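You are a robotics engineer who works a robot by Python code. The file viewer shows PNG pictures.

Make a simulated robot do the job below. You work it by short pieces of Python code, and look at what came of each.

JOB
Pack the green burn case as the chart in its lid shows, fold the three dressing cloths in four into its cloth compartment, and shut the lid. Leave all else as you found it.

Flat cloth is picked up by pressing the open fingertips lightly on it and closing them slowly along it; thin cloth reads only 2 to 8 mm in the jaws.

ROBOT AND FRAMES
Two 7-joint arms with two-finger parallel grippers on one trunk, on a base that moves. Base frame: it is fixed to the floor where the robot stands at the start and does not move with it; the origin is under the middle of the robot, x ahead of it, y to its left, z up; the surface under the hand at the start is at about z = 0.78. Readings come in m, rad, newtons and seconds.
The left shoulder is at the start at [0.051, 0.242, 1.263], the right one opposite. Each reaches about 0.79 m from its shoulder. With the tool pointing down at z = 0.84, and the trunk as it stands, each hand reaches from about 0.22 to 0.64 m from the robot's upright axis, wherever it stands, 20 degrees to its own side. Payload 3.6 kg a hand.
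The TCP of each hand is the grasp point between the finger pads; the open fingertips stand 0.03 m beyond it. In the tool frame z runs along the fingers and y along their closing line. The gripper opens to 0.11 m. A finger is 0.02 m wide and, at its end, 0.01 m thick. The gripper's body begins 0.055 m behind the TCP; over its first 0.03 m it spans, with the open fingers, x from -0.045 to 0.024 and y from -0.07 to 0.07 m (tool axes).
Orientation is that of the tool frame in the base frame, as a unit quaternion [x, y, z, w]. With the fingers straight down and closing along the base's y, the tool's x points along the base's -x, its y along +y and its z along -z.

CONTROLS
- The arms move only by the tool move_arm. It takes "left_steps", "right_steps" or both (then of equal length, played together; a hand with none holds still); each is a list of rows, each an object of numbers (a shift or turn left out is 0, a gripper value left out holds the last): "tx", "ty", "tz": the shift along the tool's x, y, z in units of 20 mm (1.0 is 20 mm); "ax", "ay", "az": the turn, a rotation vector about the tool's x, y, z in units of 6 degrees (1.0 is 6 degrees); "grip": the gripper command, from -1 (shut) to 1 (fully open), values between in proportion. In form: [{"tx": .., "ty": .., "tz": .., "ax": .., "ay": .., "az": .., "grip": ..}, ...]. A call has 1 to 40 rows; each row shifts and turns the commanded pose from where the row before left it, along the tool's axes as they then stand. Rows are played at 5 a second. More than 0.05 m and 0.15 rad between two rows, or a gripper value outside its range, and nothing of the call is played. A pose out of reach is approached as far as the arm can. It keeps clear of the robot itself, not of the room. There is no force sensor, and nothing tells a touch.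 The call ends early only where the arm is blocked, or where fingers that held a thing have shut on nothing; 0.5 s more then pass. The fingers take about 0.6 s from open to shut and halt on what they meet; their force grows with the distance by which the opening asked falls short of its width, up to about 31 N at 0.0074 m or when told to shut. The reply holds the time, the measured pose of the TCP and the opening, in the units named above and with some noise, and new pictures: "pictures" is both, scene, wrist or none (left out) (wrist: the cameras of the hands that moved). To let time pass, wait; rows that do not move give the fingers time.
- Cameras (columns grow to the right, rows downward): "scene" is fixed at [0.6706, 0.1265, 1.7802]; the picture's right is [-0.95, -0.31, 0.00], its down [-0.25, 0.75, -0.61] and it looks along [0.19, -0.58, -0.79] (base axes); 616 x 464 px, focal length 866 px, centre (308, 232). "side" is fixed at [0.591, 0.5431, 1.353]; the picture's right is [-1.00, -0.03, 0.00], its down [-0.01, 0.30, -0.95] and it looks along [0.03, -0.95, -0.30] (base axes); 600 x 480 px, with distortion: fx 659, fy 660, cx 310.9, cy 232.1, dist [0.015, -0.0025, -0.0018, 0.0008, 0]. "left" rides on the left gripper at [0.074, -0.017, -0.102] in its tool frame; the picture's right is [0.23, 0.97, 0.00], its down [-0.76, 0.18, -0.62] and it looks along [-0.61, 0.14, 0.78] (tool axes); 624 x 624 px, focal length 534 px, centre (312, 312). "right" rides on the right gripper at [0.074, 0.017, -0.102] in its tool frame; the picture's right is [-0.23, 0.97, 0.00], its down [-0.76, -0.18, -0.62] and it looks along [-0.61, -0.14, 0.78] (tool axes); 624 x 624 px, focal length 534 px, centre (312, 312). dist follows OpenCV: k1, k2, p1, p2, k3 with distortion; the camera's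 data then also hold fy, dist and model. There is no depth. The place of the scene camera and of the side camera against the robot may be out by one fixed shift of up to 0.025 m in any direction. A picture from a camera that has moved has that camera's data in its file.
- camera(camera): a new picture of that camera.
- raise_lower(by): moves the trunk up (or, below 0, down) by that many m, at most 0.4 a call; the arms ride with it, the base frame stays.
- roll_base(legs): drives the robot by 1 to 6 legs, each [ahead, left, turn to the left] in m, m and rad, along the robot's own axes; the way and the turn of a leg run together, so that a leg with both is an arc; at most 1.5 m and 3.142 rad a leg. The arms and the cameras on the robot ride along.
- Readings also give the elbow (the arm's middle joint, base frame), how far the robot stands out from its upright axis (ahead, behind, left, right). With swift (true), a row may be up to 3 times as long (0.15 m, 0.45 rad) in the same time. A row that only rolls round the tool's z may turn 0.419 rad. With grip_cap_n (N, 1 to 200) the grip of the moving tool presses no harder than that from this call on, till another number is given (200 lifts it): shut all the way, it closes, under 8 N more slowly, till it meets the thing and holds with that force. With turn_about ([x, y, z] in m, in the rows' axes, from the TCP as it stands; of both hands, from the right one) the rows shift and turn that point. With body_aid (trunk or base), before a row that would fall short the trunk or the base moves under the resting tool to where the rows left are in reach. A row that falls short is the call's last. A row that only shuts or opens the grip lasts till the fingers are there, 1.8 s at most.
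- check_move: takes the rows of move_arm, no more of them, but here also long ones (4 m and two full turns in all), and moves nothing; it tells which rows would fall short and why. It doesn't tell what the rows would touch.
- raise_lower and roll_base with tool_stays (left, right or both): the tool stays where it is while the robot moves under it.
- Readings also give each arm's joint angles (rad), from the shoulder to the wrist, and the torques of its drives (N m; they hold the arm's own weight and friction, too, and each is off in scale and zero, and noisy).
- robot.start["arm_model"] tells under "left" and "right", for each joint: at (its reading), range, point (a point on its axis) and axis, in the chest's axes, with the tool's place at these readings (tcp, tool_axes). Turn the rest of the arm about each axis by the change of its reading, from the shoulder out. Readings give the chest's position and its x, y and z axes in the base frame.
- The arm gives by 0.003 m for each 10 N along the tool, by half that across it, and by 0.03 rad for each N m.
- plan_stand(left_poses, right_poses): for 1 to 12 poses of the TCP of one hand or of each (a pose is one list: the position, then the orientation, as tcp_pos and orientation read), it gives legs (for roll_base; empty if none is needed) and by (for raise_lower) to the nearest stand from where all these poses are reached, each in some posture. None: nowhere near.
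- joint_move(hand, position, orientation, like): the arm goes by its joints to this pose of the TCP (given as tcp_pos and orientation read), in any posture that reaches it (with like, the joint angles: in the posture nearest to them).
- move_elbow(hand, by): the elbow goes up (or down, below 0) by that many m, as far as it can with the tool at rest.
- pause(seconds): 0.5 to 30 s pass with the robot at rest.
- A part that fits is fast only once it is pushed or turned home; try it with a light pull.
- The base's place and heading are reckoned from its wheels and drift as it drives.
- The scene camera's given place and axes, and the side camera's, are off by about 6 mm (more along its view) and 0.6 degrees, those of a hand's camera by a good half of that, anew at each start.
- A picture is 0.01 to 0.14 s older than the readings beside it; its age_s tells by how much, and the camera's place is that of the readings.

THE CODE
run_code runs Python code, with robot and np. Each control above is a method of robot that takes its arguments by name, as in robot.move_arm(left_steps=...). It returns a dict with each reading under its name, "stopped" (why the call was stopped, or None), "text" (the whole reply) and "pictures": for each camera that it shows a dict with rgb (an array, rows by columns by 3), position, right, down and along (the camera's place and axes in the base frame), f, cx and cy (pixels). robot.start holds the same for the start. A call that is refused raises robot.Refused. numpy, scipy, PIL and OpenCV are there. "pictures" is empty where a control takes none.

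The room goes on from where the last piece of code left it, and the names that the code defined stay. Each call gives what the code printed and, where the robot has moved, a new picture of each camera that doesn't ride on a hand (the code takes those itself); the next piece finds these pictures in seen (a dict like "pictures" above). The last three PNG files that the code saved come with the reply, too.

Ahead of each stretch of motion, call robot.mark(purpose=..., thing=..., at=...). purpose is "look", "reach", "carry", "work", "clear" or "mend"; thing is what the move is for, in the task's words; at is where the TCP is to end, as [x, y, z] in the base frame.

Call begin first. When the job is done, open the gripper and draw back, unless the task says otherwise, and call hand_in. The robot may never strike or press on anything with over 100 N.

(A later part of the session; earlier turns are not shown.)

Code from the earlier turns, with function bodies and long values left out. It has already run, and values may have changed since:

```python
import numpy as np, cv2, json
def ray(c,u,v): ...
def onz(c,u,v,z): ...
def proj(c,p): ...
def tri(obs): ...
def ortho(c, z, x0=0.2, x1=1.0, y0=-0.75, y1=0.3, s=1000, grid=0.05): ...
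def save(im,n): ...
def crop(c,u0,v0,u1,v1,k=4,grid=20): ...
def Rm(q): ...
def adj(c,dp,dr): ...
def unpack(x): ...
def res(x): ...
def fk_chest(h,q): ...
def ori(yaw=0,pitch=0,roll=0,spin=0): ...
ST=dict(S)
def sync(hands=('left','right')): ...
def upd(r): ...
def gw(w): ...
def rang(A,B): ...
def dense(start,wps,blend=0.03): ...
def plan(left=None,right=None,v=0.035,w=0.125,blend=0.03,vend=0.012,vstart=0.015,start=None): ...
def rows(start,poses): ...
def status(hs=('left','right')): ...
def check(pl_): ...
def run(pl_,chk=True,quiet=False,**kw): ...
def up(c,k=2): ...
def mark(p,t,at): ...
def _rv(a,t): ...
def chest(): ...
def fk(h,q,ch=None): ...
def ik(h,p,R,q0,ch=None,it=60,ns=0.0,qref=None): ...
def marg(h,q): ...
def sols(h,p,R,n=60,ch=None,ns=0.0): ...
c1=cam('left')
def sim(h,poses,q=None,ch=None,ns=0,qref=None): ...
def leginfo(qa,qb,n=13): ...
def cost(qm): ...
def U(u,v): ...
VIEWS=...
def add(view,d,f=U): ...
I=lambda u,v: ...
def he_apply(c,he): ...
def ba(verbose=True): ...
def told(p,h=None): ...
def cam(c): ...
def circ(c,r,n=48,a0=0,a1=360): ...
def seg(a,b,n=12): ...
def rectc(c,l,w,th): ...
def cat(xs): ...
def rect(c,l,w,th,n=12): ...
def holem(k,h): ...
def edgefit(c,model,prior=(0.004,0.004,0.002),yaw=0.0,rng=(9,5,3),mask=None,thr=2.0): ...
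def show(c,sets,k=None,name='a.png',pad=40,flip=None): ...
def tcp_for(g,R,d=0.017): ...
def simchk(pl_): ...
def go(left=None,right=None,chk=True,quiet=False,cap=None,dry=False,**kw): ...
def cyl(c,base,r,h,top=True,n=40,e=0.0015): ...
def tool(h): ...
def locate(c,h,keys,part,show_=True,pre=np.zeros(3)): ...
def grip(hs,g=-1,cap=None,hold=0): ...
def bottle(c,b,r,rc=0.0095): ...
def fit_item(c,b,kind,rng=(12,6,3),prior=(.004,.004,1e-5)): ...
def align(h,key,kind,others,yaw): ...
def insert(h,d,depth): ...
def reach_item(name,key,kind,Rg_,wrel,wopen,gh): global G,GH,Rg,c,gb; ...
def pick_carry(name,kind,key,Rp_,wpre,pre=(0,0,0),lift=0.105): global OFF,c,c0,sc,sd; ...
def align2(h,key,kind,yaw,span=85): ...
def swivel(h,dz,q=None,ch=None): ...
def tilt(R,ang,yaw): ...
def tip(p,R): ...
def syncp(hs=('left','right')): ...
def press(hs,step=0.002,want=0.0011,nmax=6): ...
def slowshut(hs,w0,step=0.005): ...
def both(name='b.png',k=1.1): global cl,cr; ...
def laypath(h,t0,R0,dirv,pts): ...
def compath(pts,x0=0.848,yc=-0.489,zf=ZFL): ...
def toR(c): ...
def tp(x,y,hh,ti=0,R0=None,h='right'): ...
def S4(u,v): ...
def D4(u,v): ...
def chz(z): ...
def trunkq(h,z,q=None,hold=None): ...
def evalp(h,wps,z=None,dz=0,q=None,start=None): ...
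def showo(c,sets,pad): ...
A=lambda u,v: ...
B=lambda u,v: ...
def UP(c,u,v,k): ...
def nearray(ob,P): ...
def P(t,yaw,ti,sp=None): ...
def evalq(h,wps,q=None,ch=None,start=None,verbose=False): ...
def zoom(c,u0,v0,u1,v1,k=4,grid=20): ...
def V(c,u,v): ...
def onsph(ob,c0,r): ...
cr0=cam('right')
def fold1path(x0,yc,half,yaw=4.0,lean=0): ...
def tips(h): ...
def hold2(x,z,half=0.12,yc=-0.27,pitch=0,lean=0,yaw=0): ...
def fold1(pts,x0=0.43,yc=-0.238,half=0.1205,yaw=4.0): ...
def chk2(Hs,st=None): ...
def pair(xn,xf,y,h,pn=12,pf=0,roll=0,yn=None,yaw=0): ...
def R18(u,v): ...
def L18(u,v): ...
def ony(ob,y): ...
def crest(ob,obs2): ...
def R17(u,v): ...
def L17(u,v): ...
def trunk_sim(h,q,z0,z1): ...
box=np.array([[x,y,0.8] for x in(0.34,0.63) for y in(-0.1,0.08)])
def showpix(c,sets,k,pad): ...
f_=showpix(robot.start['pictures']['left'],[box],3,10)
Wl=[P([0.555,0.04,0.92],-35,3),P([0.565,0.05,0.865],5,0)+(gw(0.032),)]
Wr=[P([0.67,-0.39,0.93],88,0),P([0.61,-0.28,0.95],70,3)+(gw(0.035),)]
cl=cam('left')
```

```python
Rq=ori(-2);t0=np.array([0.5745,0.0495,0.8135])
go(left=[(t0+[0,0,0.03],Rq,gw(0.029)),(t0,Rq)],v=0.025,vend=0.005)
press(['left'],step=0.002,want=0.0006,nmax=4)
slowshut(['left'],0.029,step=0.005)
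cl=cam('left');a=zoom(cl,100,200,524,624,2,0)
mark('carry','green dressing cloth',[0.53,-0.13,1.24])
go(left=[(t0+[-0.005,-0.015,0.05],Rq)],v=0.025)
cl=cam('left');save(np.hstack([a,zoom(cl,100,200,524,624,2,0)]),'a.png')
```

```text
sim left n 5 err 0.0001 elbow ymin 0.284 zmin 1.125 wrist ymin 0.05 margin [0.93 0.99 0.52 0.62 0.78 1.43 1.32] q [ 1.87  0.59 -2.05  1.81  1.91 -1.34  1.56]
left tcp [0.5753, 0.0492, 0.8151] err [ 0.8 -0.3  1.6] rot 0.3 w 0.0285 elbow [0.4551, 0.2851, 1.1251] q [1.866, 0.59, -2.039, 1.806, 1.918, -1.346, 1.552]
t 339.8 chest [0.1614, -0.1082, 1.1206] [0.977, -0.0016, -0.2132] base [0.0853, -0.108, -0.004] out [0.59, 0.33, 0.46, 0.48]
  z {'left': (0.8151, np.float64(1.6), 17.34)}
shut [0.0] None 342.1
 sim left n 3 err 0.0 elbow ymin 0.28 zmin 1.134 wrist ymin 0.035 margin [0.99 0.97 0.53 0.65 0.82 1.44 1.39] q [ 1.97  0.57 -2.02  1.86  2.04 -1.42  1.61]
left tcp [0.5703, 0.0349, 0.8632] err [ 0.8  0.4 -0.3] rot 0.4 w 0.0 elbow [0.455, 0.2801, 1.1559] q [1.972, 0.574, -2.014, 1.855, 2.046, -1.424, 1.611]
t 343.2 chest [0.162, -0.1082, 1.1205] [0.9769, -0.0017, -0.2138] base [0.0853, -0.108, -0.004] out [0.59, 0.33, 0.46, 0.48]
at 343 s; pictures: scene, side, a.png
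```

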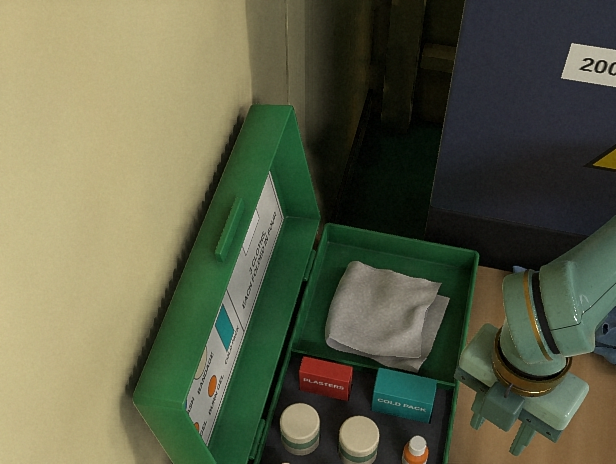

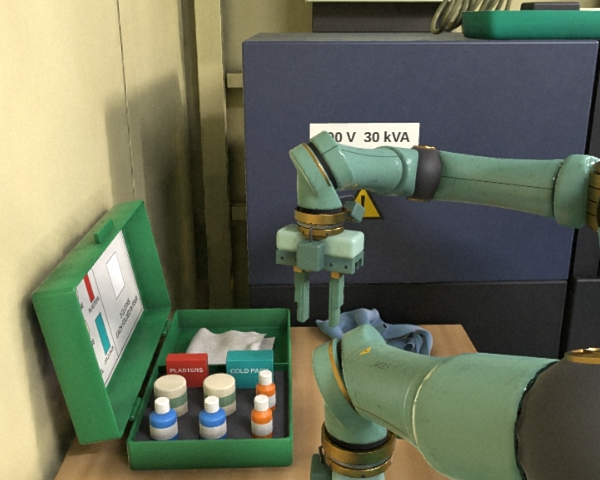

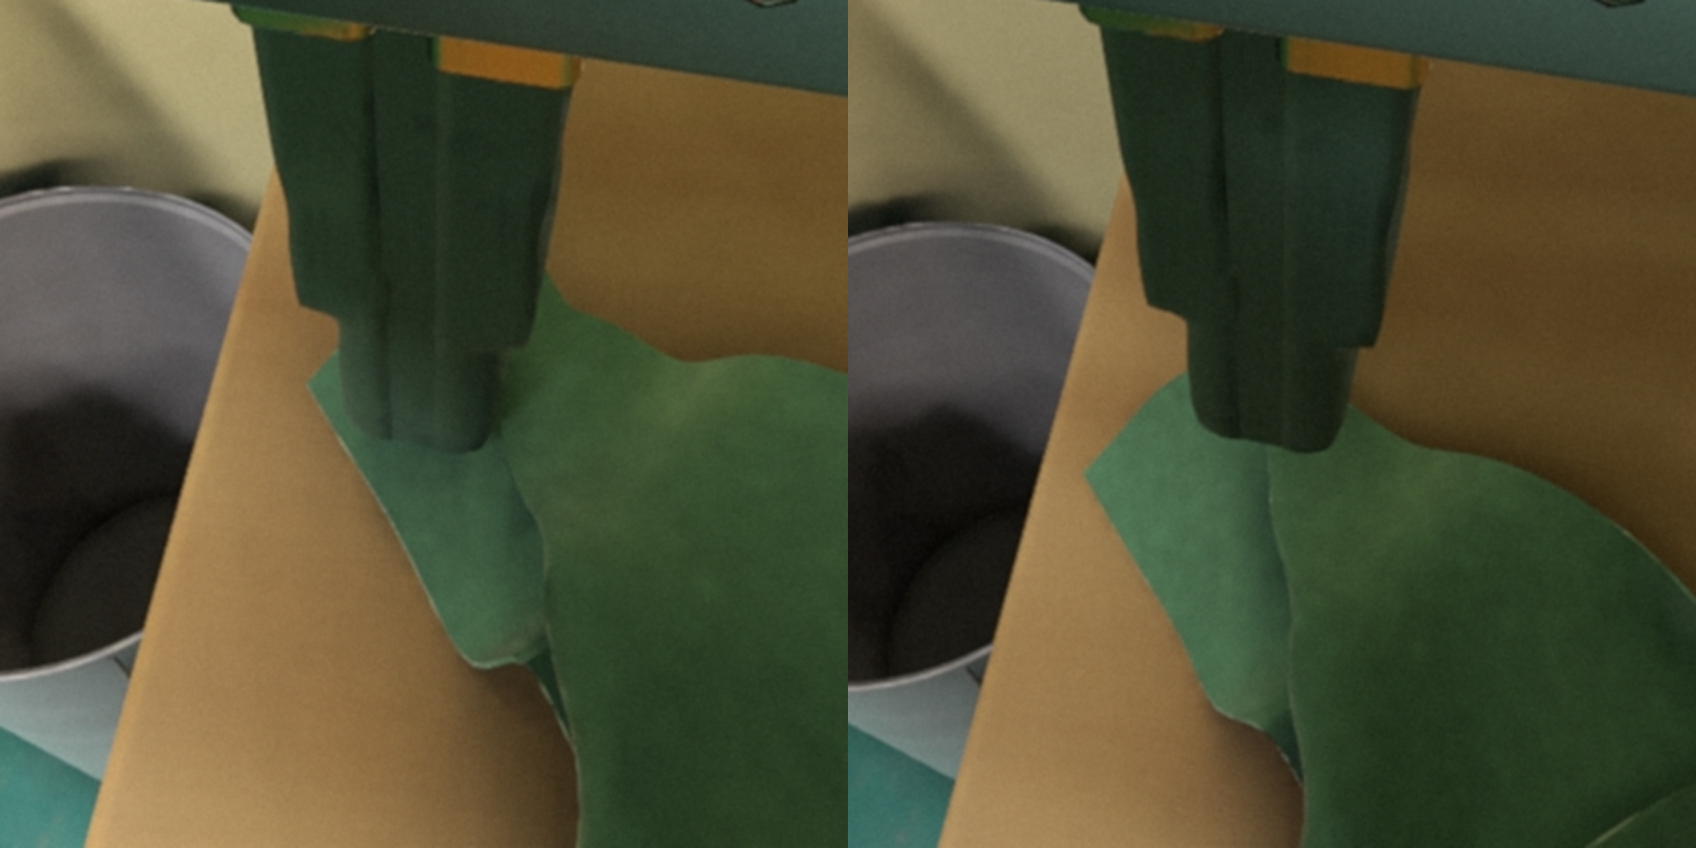

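```python
save(ortho(cl,0.786,0.5,0.66,-0.04,0.12,5000,0.02),'d.png')
```

```text
at 343 s; pictures: d.png
```

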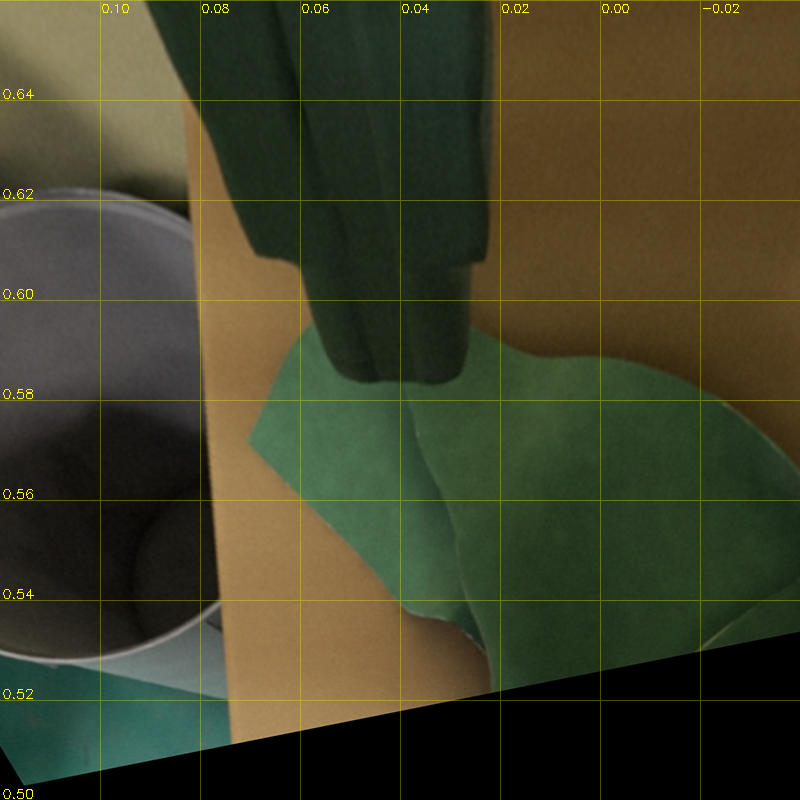

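```python
cr=cam('right')
f1=showpix(c1,[box],3,10)
print(proj(cr,[0.36,-0.085,0.82]),624-proj(cr0,[0.36,-0.085,0.82]))
save(zoom(cr0,40,260,200,380,7),'a.png');save(up(cr,1.5),'b.png')
for z in (0.79,0.81,0.83): print(z,onz(*f1(655,980),z).round(3),onz(*f1(467,875),z).round(3),onz(*f1(555,755),z).round(3))
```

```text
[943.6446 131.1459] [ 65.6524 328.0528]
0.79 [ 0.36  -0.084  0.79 ] [ 0.379 -0.031  0.79 ] [ 0.416 -0.048  0.79 ]
0.81 [ 0.354 -0.081  0.81 ] [ 0.373 -0.031  0.81 ] [ 0.408 -0.048  0.81 ]
0.83 [ 0.349 -0.079  0.83 ] [ 0.367 -0.032  0.83 ] [ 0.401 -0.047  0.83 ]
at 343 s; pictures: a.png, b.png
```

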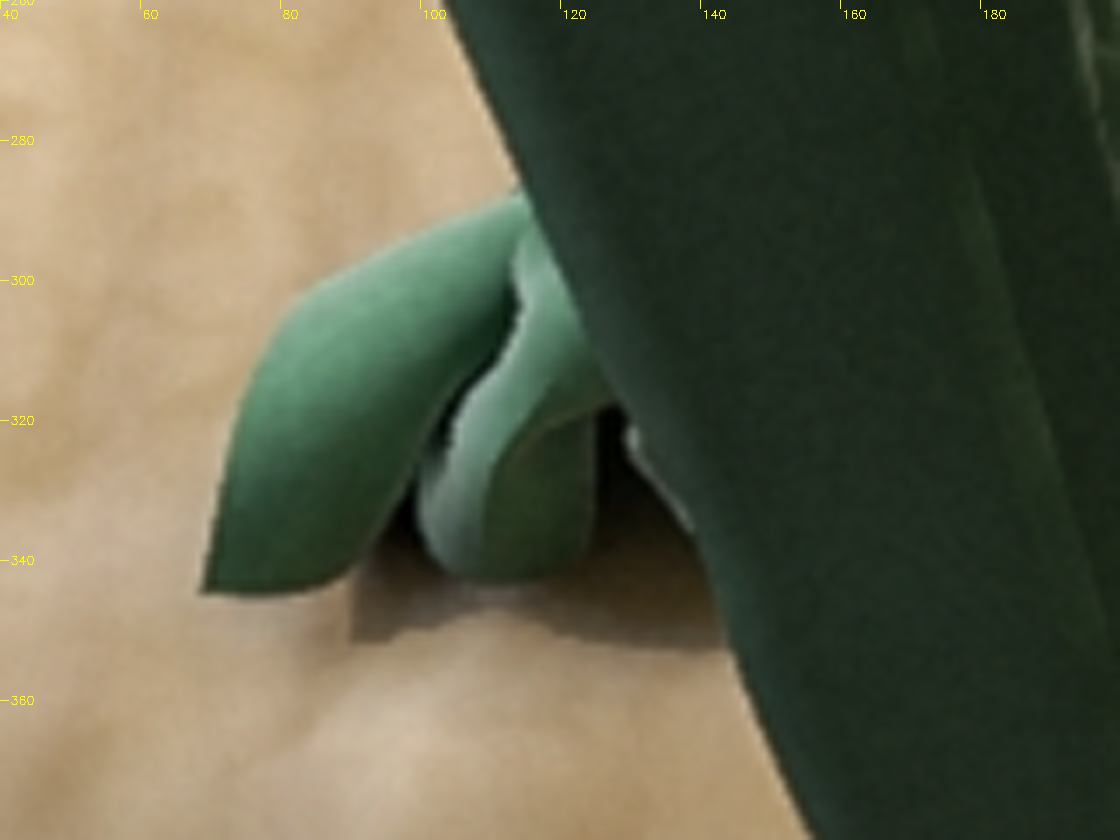

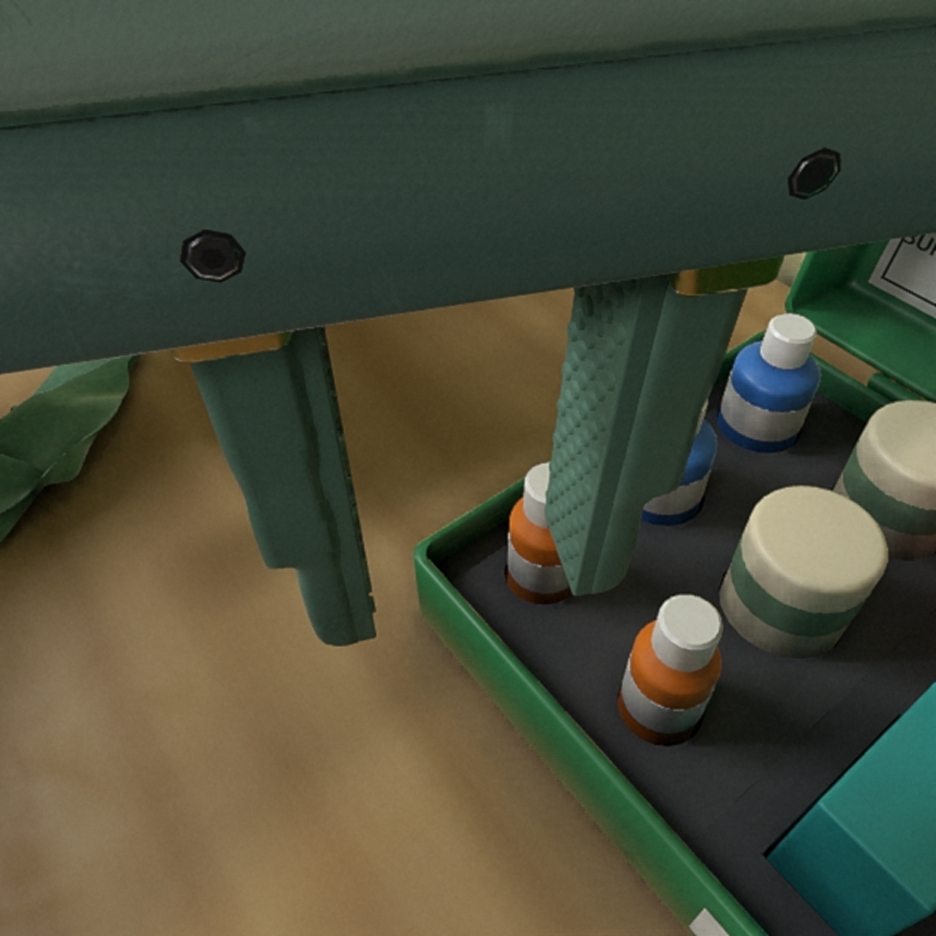

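```python
print(tri([f1(655,980),V(cr0,69,345)]))
print('edge1',tri([f1(467,875),V(cr0,82,304)]), 'edge2', tri([f1(640,868),V(cr0,90,341)]),tri([f1(555,755),V(cr0,105,315)]))
print('e1 mid',crest(f1(600,925),[V(cr0,69,345),V(cr0,74,320),V(cr0,82,304)]))
print('e2 mid',crest(f1(655,920),[V(cr0,69,345),V(cr0,88,343),V(cr0,105,315)]),crest(f1(600,815),[V(cr0,69,345),V(cr0,88,343),V(cr0,105,315)]))
```

```text
(array([ 0.3565, -0.0846,  0.794 ]), [0.0025, 0.0025])
edge1 (array([ 0.3695, -0.035 ,  0.803 ]), [0.0062, 0.0062]) edge2 (array([ 0.381 , -0.0793,  0.795 ]), [0.0076, 0.0076]) (array([ 0.3998, -0.0544,  0.8083]), [0.011, 0.011])
e1 mid (array([ 0.365 , -0.0657,  0.8131]), 0.0001)
e2 mid (array([ 0.3748, -0.0808,  0.7925]), 0.0001) (array([ 0.3938, -0.0624,  0.8081]), 0.0015)
at 343 s; pictures: none, as the robot has not moved
```

```python
Rq=ori(-2);Rt_=tilt(Rq,2.5,-92)
def at(yc_,h,R): return tip([0.573,yc_,0.7843+h],R)
mark('mend','green dressing cloth',at(0.035,0,Rq))
go(left=[(at(0.052,0.02,Rt_),Rt_,gw(0.0125)),(at(0.052,0.0,Rt_),Rt_)],v=0.02,vend=0.005,blend=0.005)
ws=np.linspace(0.0125,0.048,7)[1:]
pl_={'left':[(at(0.058-w/2,(w-0.0125)/2*0.044,Rt_),Rt_,gw(w)) for w in ws]}
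run(pl_)
cl=cam('left');save(zoom(cl,100,200,574,624,2,0),'a.png')
```

```text
sim left n 4 err 0.0001 elbow ymin 0.287 zmin 1.121 wrist ymin 0.045 margin [1.02 1.   0.55 0.66 0.86 1.47 1.42] q [ 1.85  0.63 -2.02  1.82  1.91 -1.32  1.52]
left tcp [0.5734, 0.0545, 0.8155] err [0.4 1.2 1.2] rot 0.2 w 0.011 elbow [0.4479, 0.297, 1.121] q [1.848, 0.637, -2.016, 1.824, 1.909, -1.321, 1.518]
t 344.3 chest [0.1612, -0.1085, 1.1208] [0.977, -0.0016, -0.2131] base [0.0853, -0.108, -0.004] out [0.58, 0.33, 0.48, 0.48]
left tcp [0.5734, 0.036, 0.8161] err [0.4 0.7 1. ] rot 0.3 w 0.0475 elbow [0.4569, 0.2819, 1.1221] q [1.85, 0.581, -2.012, 1.81, 1.915, -1.33, 1.562]
t 345.8 chest [0.1617, -0.1084, 1.1207] [0.9769, -0.0017, -0.2136] base [0.0854, -0.108, -0.004] out [0.59, 0.33, 0.46, 0.48]
at 346 s; pictures: scene, side, a.png
```

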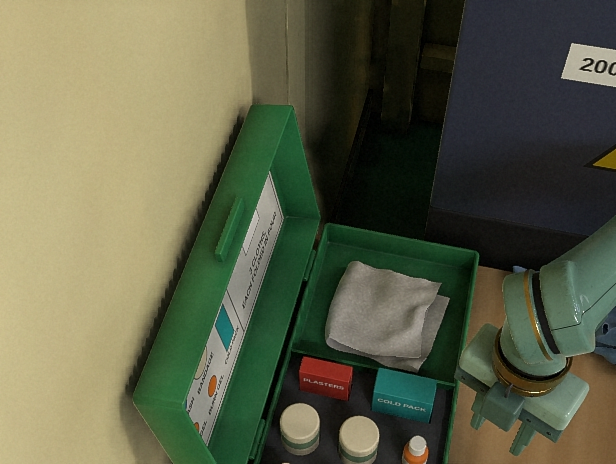

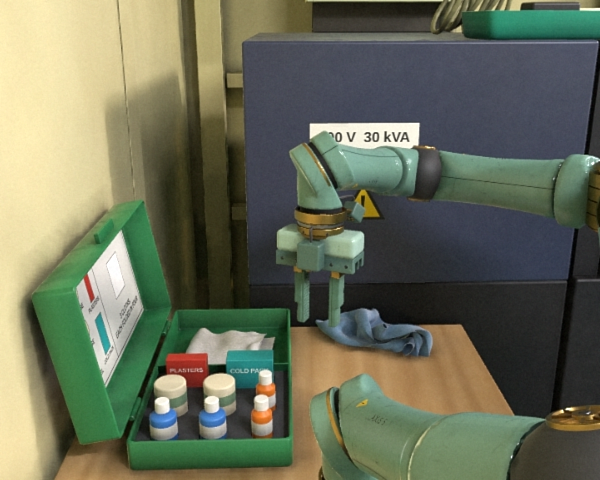

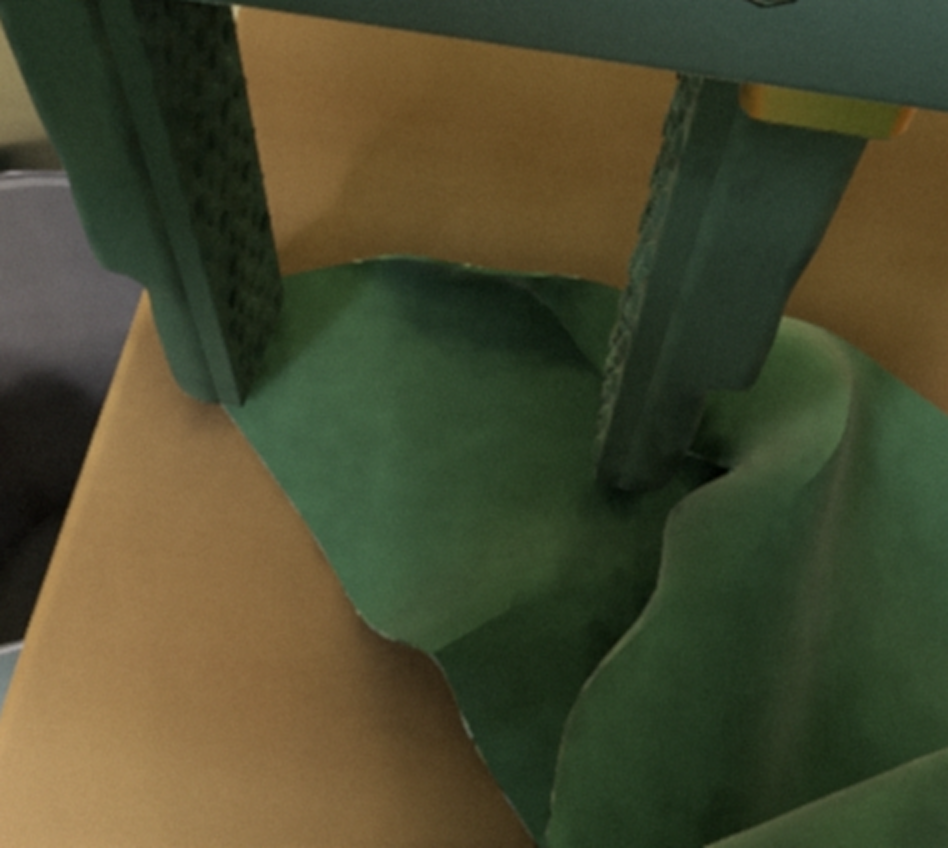

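```python
Rp_=tilt(Rq,0.7,-92)
run({'left':[(at(0.034,-0.0008,Rp_),Rp_,gw(0.048))]},quiet=True)
slowshut(['left'],0.048,step=0.006)
cl=cam('left');a=zoom(cl,100,200,524,624,2,0)
if ST['left_width']>0.001:
    mark('carry','green dressing cloth',[0.53,-0.13,1.24])
    go(left=[(at(0.02,0.06,Rq),Rq)],v=0.025)
cl=cam('left');save(np.hstack([a,zoom(cl,100,200,524,624,2,0)]),'a.png')
```

```text
shut [0.0] None 349.6
at 350 s; pictures: scene, side, a.png
```

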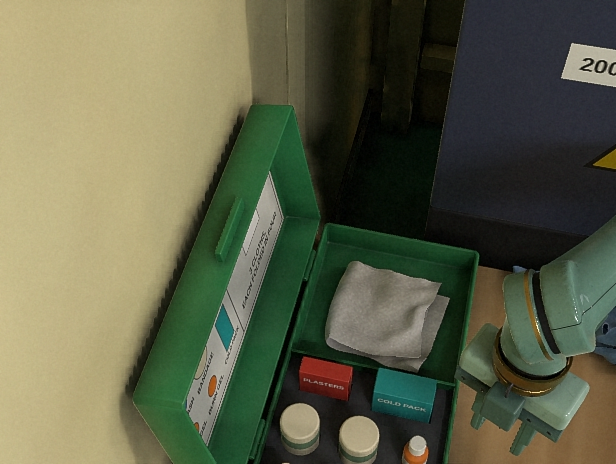

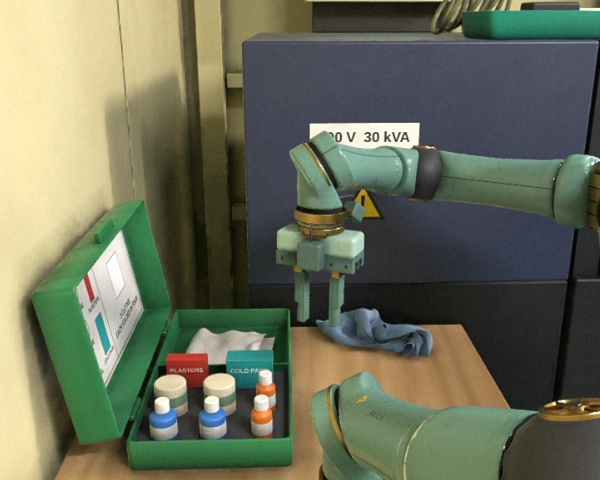

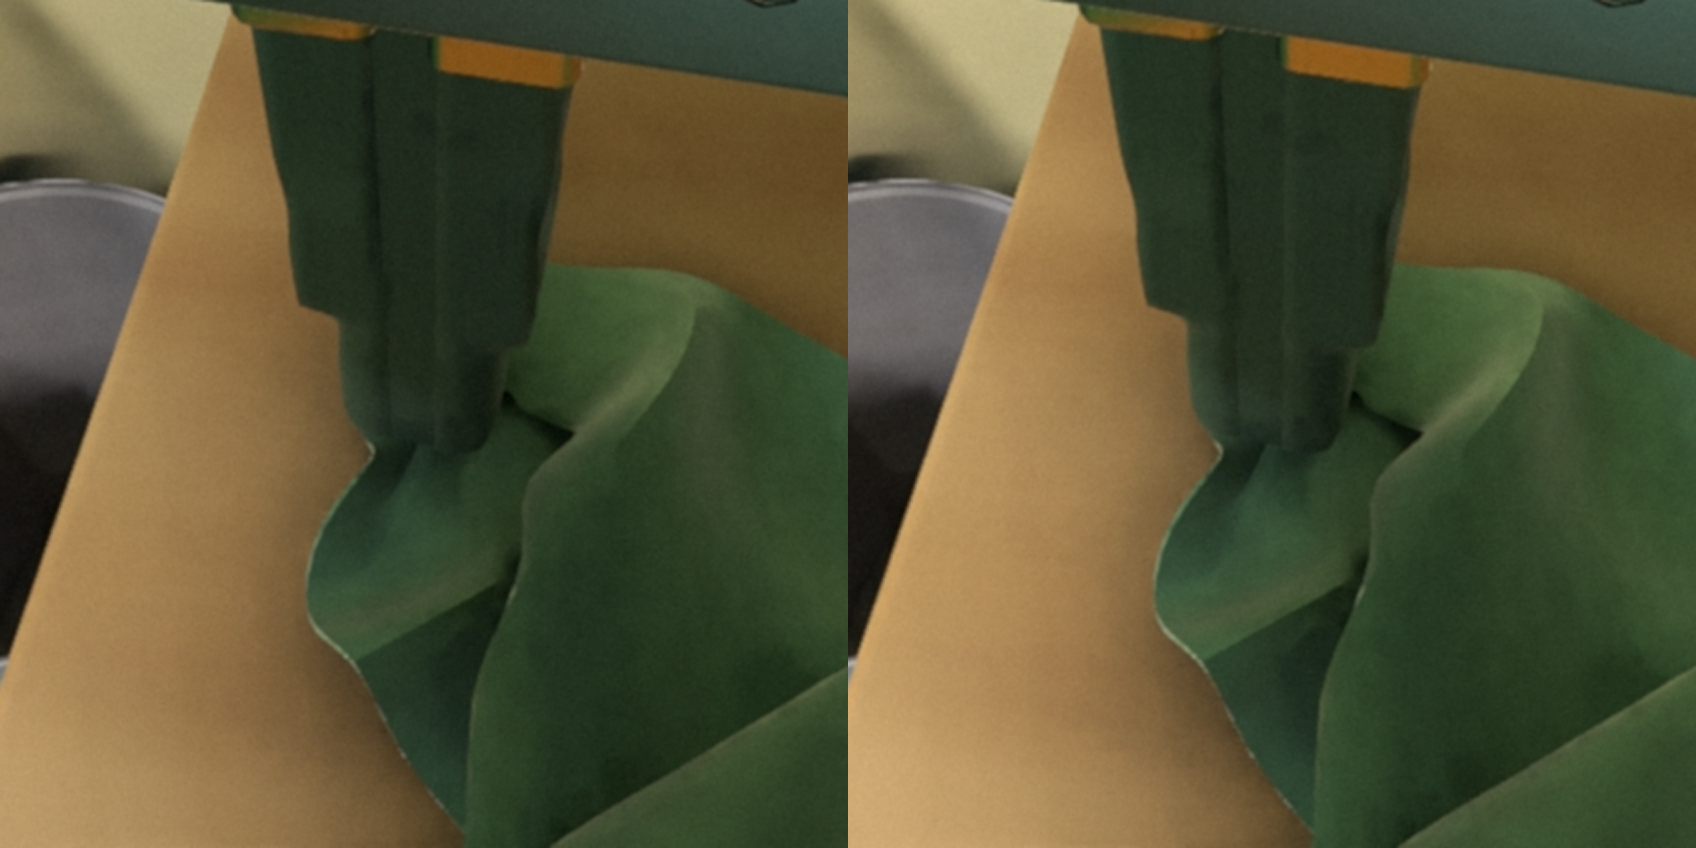

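```python
status(['left'])
ws=np.linspace(0.0125,0.052,5)
run({'left':[(at(0.033,-0.0005,Rq),Rq,gw(w)) for w in ws]+[(at(0.033,-0.0022,Rq),Rq,gw(0.052))]})
cl=cam('left');save(zoom(cl,100,200,574,624,2,0),'a.png')
print(tool('left')[1].round(4))
```

```text
left tcp [0.5738, 0.0337, 0.815] err [ 0.8 -0.7  1.5] rot 0.3 w 0.0 elbow [0.4601, 0.276, 1.123] q [1.854, 0.56, -2.021, 1.801, 1.916, -1.344, 1.576]
t 349.6 chest [0.1614, -0.1086, 1.1207] [0.977, -0.0017, -0.2133] base [0.0854, -0.108, -0.004] out [0.59, 0.33, 0.46, 0.48]
left tcp [0.5737, 0.0331, 0.8149] err [0.7 0.1 2.8] rot 0.4 w 0.0521 elbow [0.461, 0.2731, 1.1241] q [1.857, 0.548, -2.026, 1.798, 1.916, -1.353, 1.595]
t 350.9 chest [0.1613, -0.1082, 1.1208] [0.977, -0.0016, -0.2132] base [0.0853, -0.108, -0.004] out [0.59, 0.33, 0.45, 0.48]
[[-0.9995  0.032   0.0019]
 [ 0.032   0.9995 -0.006 ]
 [-0.0021 -0.006  -1.    ]]
at 351 s; pictures: scene, side, a.png
```

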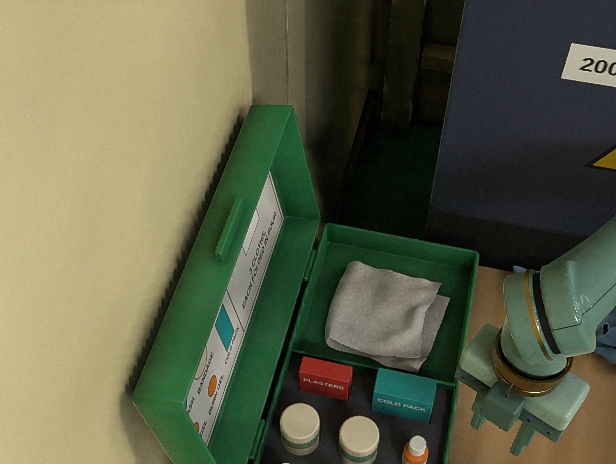

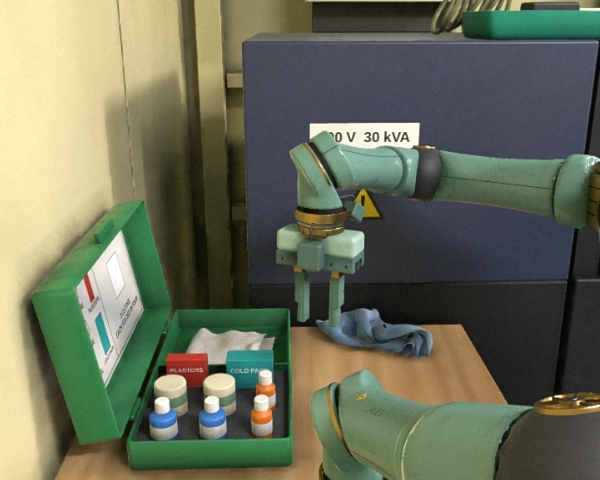

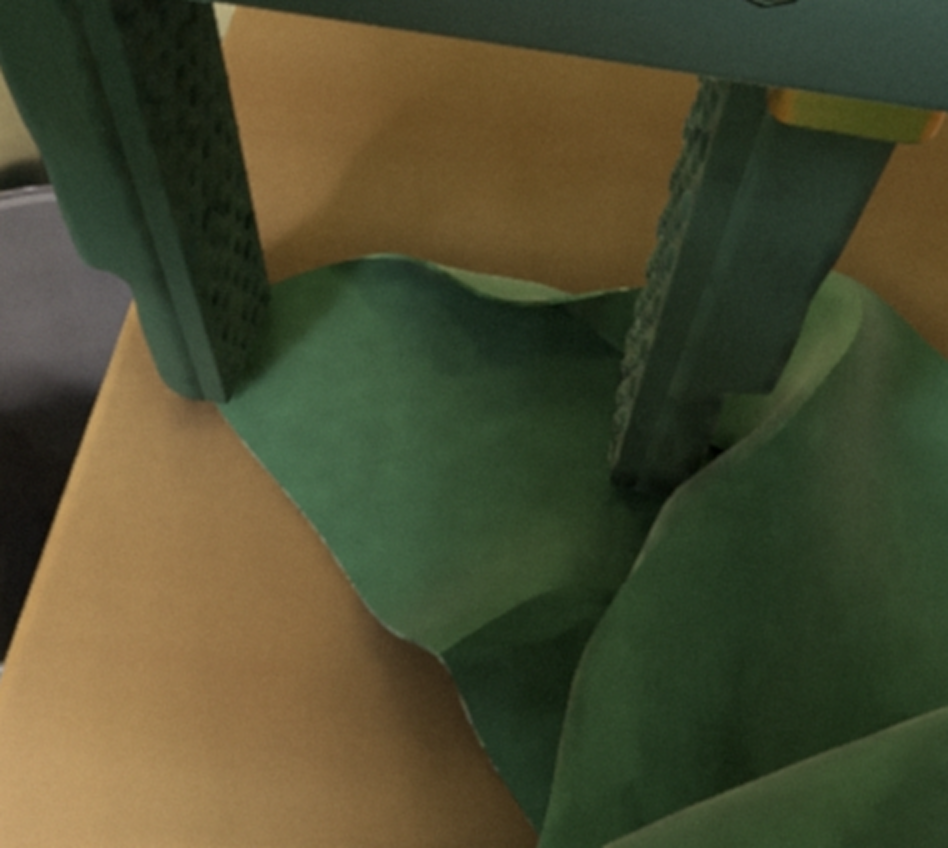

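```python
Rp_=tilt(Rq,-0.45,-92)
run({'left':[(at(0.033,-0.0022,Rp_),Rp_,gw(w)) for w in (0.052,0.046,0.040,0.034,0.028)]})
cl=cam('left');save(zoom(cl,100,200,574,624,2,0),'a.png');print(tool('left')[1][2].round(4))
```

```text
left tcp [0.5735, 0.0318, 0.8153] err [ 0.5 -1.   3.2] rot 0.7 w 0.027 elbow [0.4621, 0.2729, 1.124] q [1.857, 0.546, -2.026, 1.799, 1.913, -1.351, 1.597]
t 352.2 chest [0.1611, -0.1087, 1.1207] [0.977, -0.0017, -0.2131] base [0.0853, -0.108, -0.004] out [0.58, 0.33, 0.45, 0.48]
[-0.0041 -0.0039 -1.    ]
at 352 s; pictures: scene, side, a.png
```

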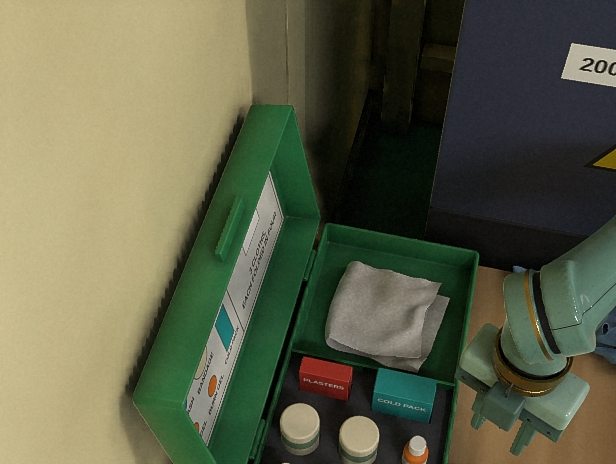

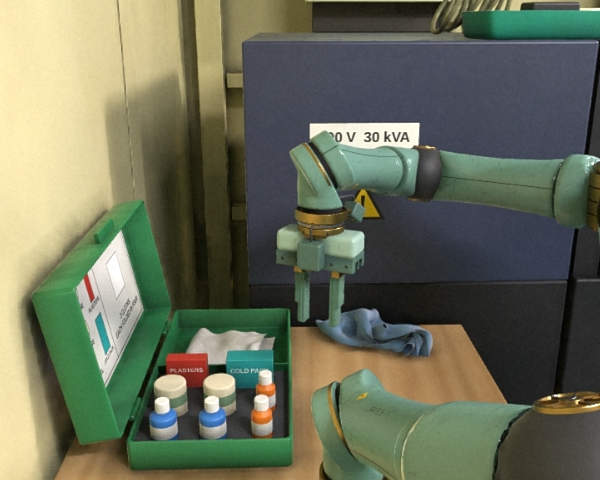

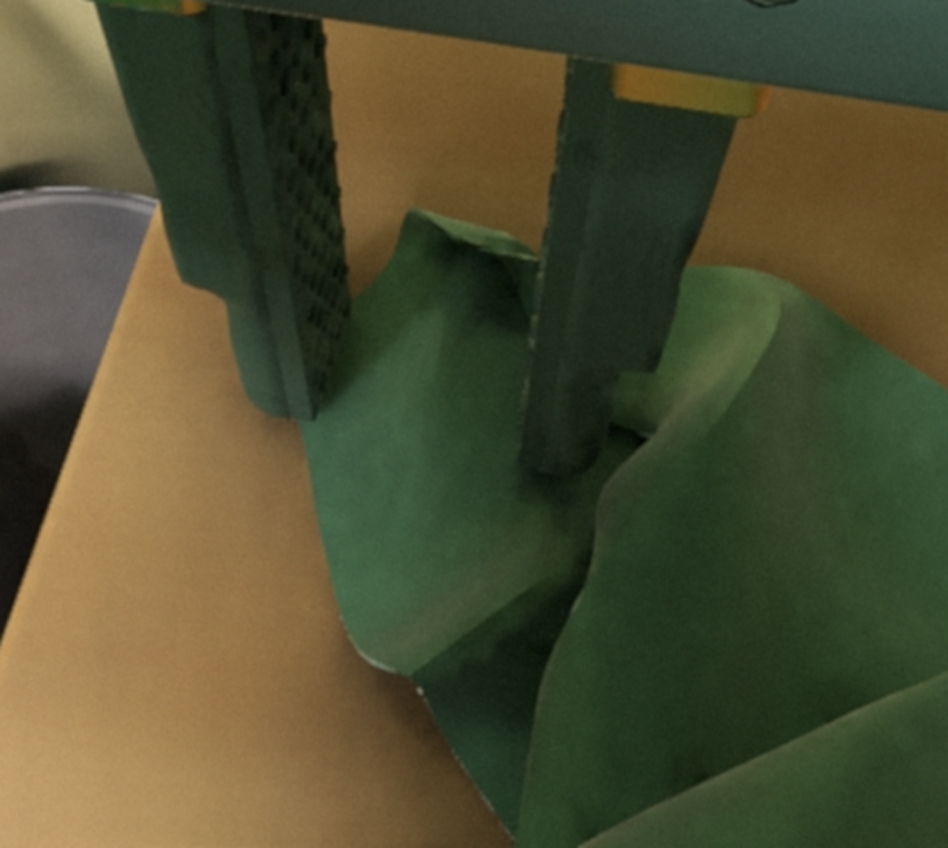

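```python
slowshut(['left'],0.028,step=0.005)
cl=cam('left');a=zoom(cl,100,200,524,624,2,0)
if ST['left_width']>0.0008:
    mark('carry','green dressing cloth',[0.53,-0.13,1.24])
    go(left=[(at(0.02,0.06,Rq),Rq)],v=0.025)
cl=cam('left');save(np.hstack([a,zoom(cl,100,200,524,624,2,0)]),'a.png')
```

```text
shut [0.0] None 354.4
at 354 s; pictures: scene, side, a.png
```

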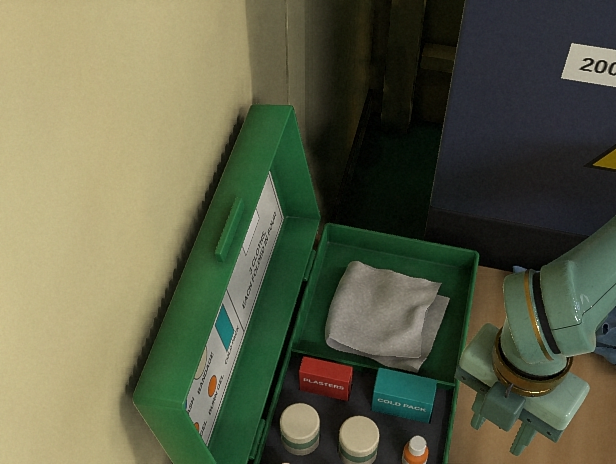

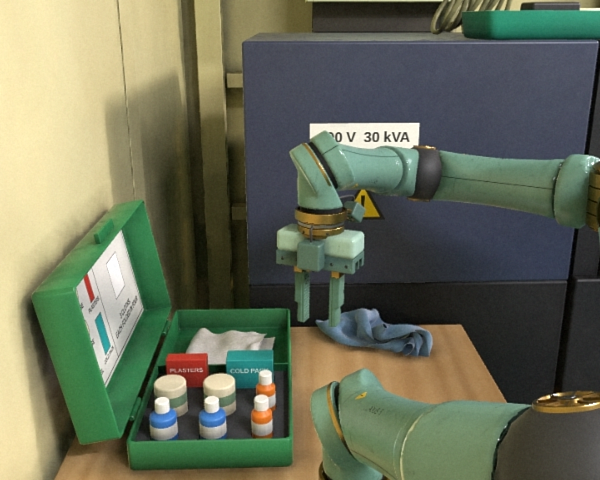

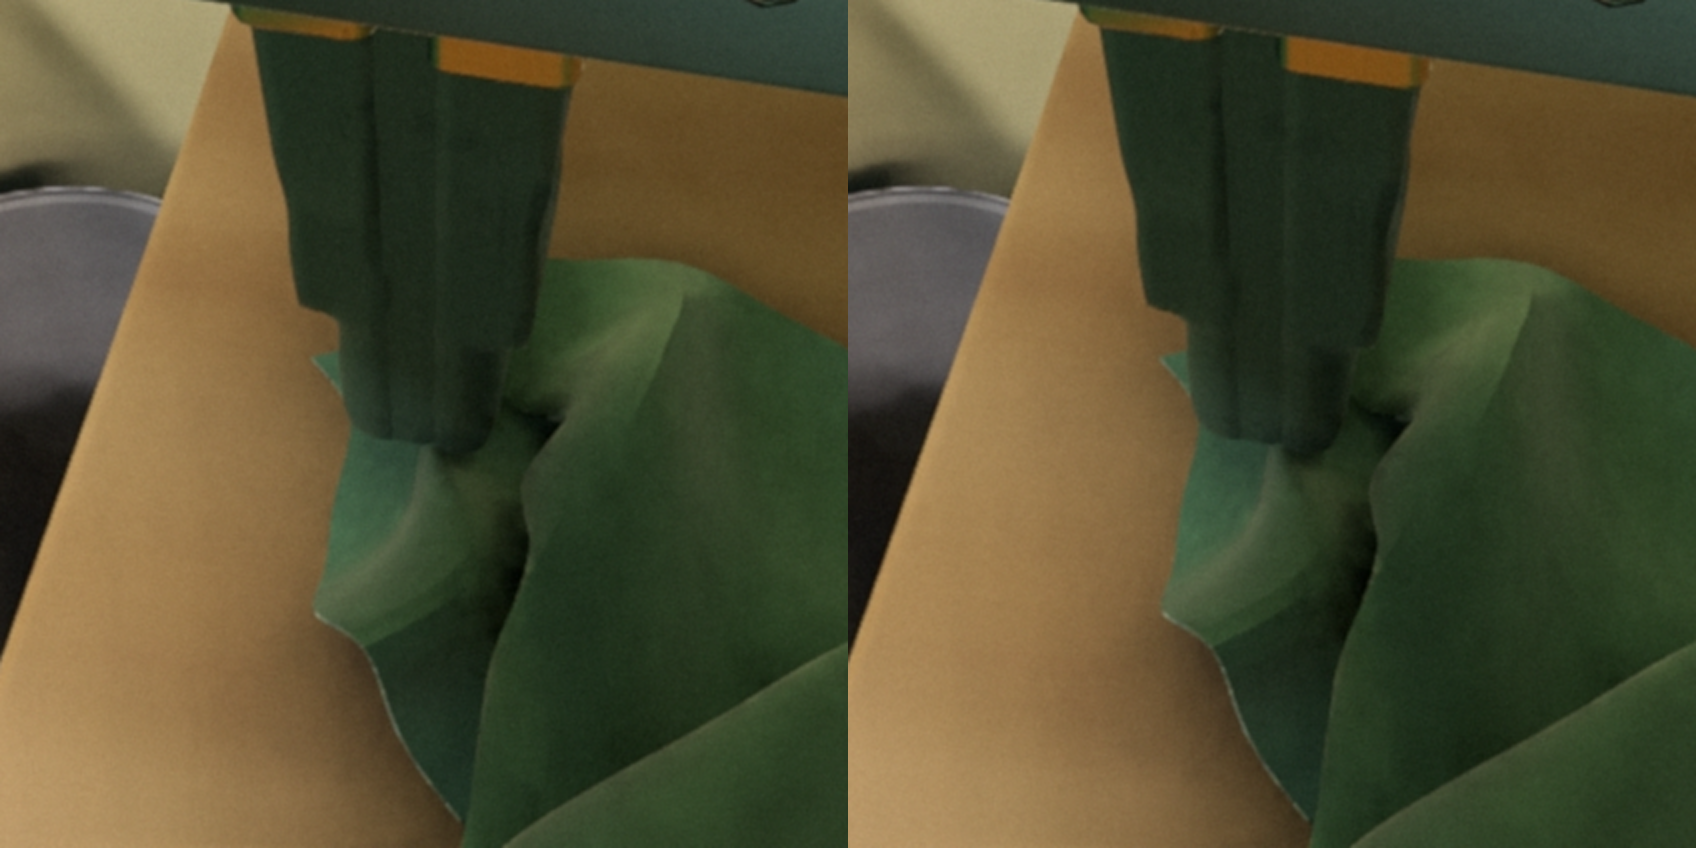

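```python
import inspect, time
status()
```

```text
left tcp [0.5736, 0.0322, 0.8154] err [ 0.6 -0.6  3.3] rot 0.5 w 0.0 elbow [0.4621, 0.2721, 1.1241] q [1.859, 0.545, -2.026, 1.798, 1.918, -1.356, 1.597]
right tcp [0.6092, -0.2822, 0.9791] err [-0.3 -0.7 -0.9] rot 0.6 w 0.0357 elbow [0.442, -0.522, 1.109] q [1.73, 0.668, -1.328, 1.73, 2.323, -2.154, 0.592]
t 354.4 chest [0.1614, -0.1086, 1.1207] [0.977, -0.0016, -0.2133] base [0.0854, -0.108, -0.004] out [0.59, 0.33, 0.45, 0.48]
at 354 s; pictures: none, as the robot has not moved
```

```python
both('b1.png',1.1)
cs=cam('scene');cd=cam('side')
save(np.hstack([cv2.resize(cs['rgb'],None,fx=1.4,fy=1.4)[:640],cv2.resize(cd['rgb'],None,fx=1.4,fy=1.4)[:640]]),'s1.png')
save(zoom(cl,200,200,520,480,4,20),'z1.png')
```

```text
at 354 s; pictures: b1.png, s1.png, z1.png
```

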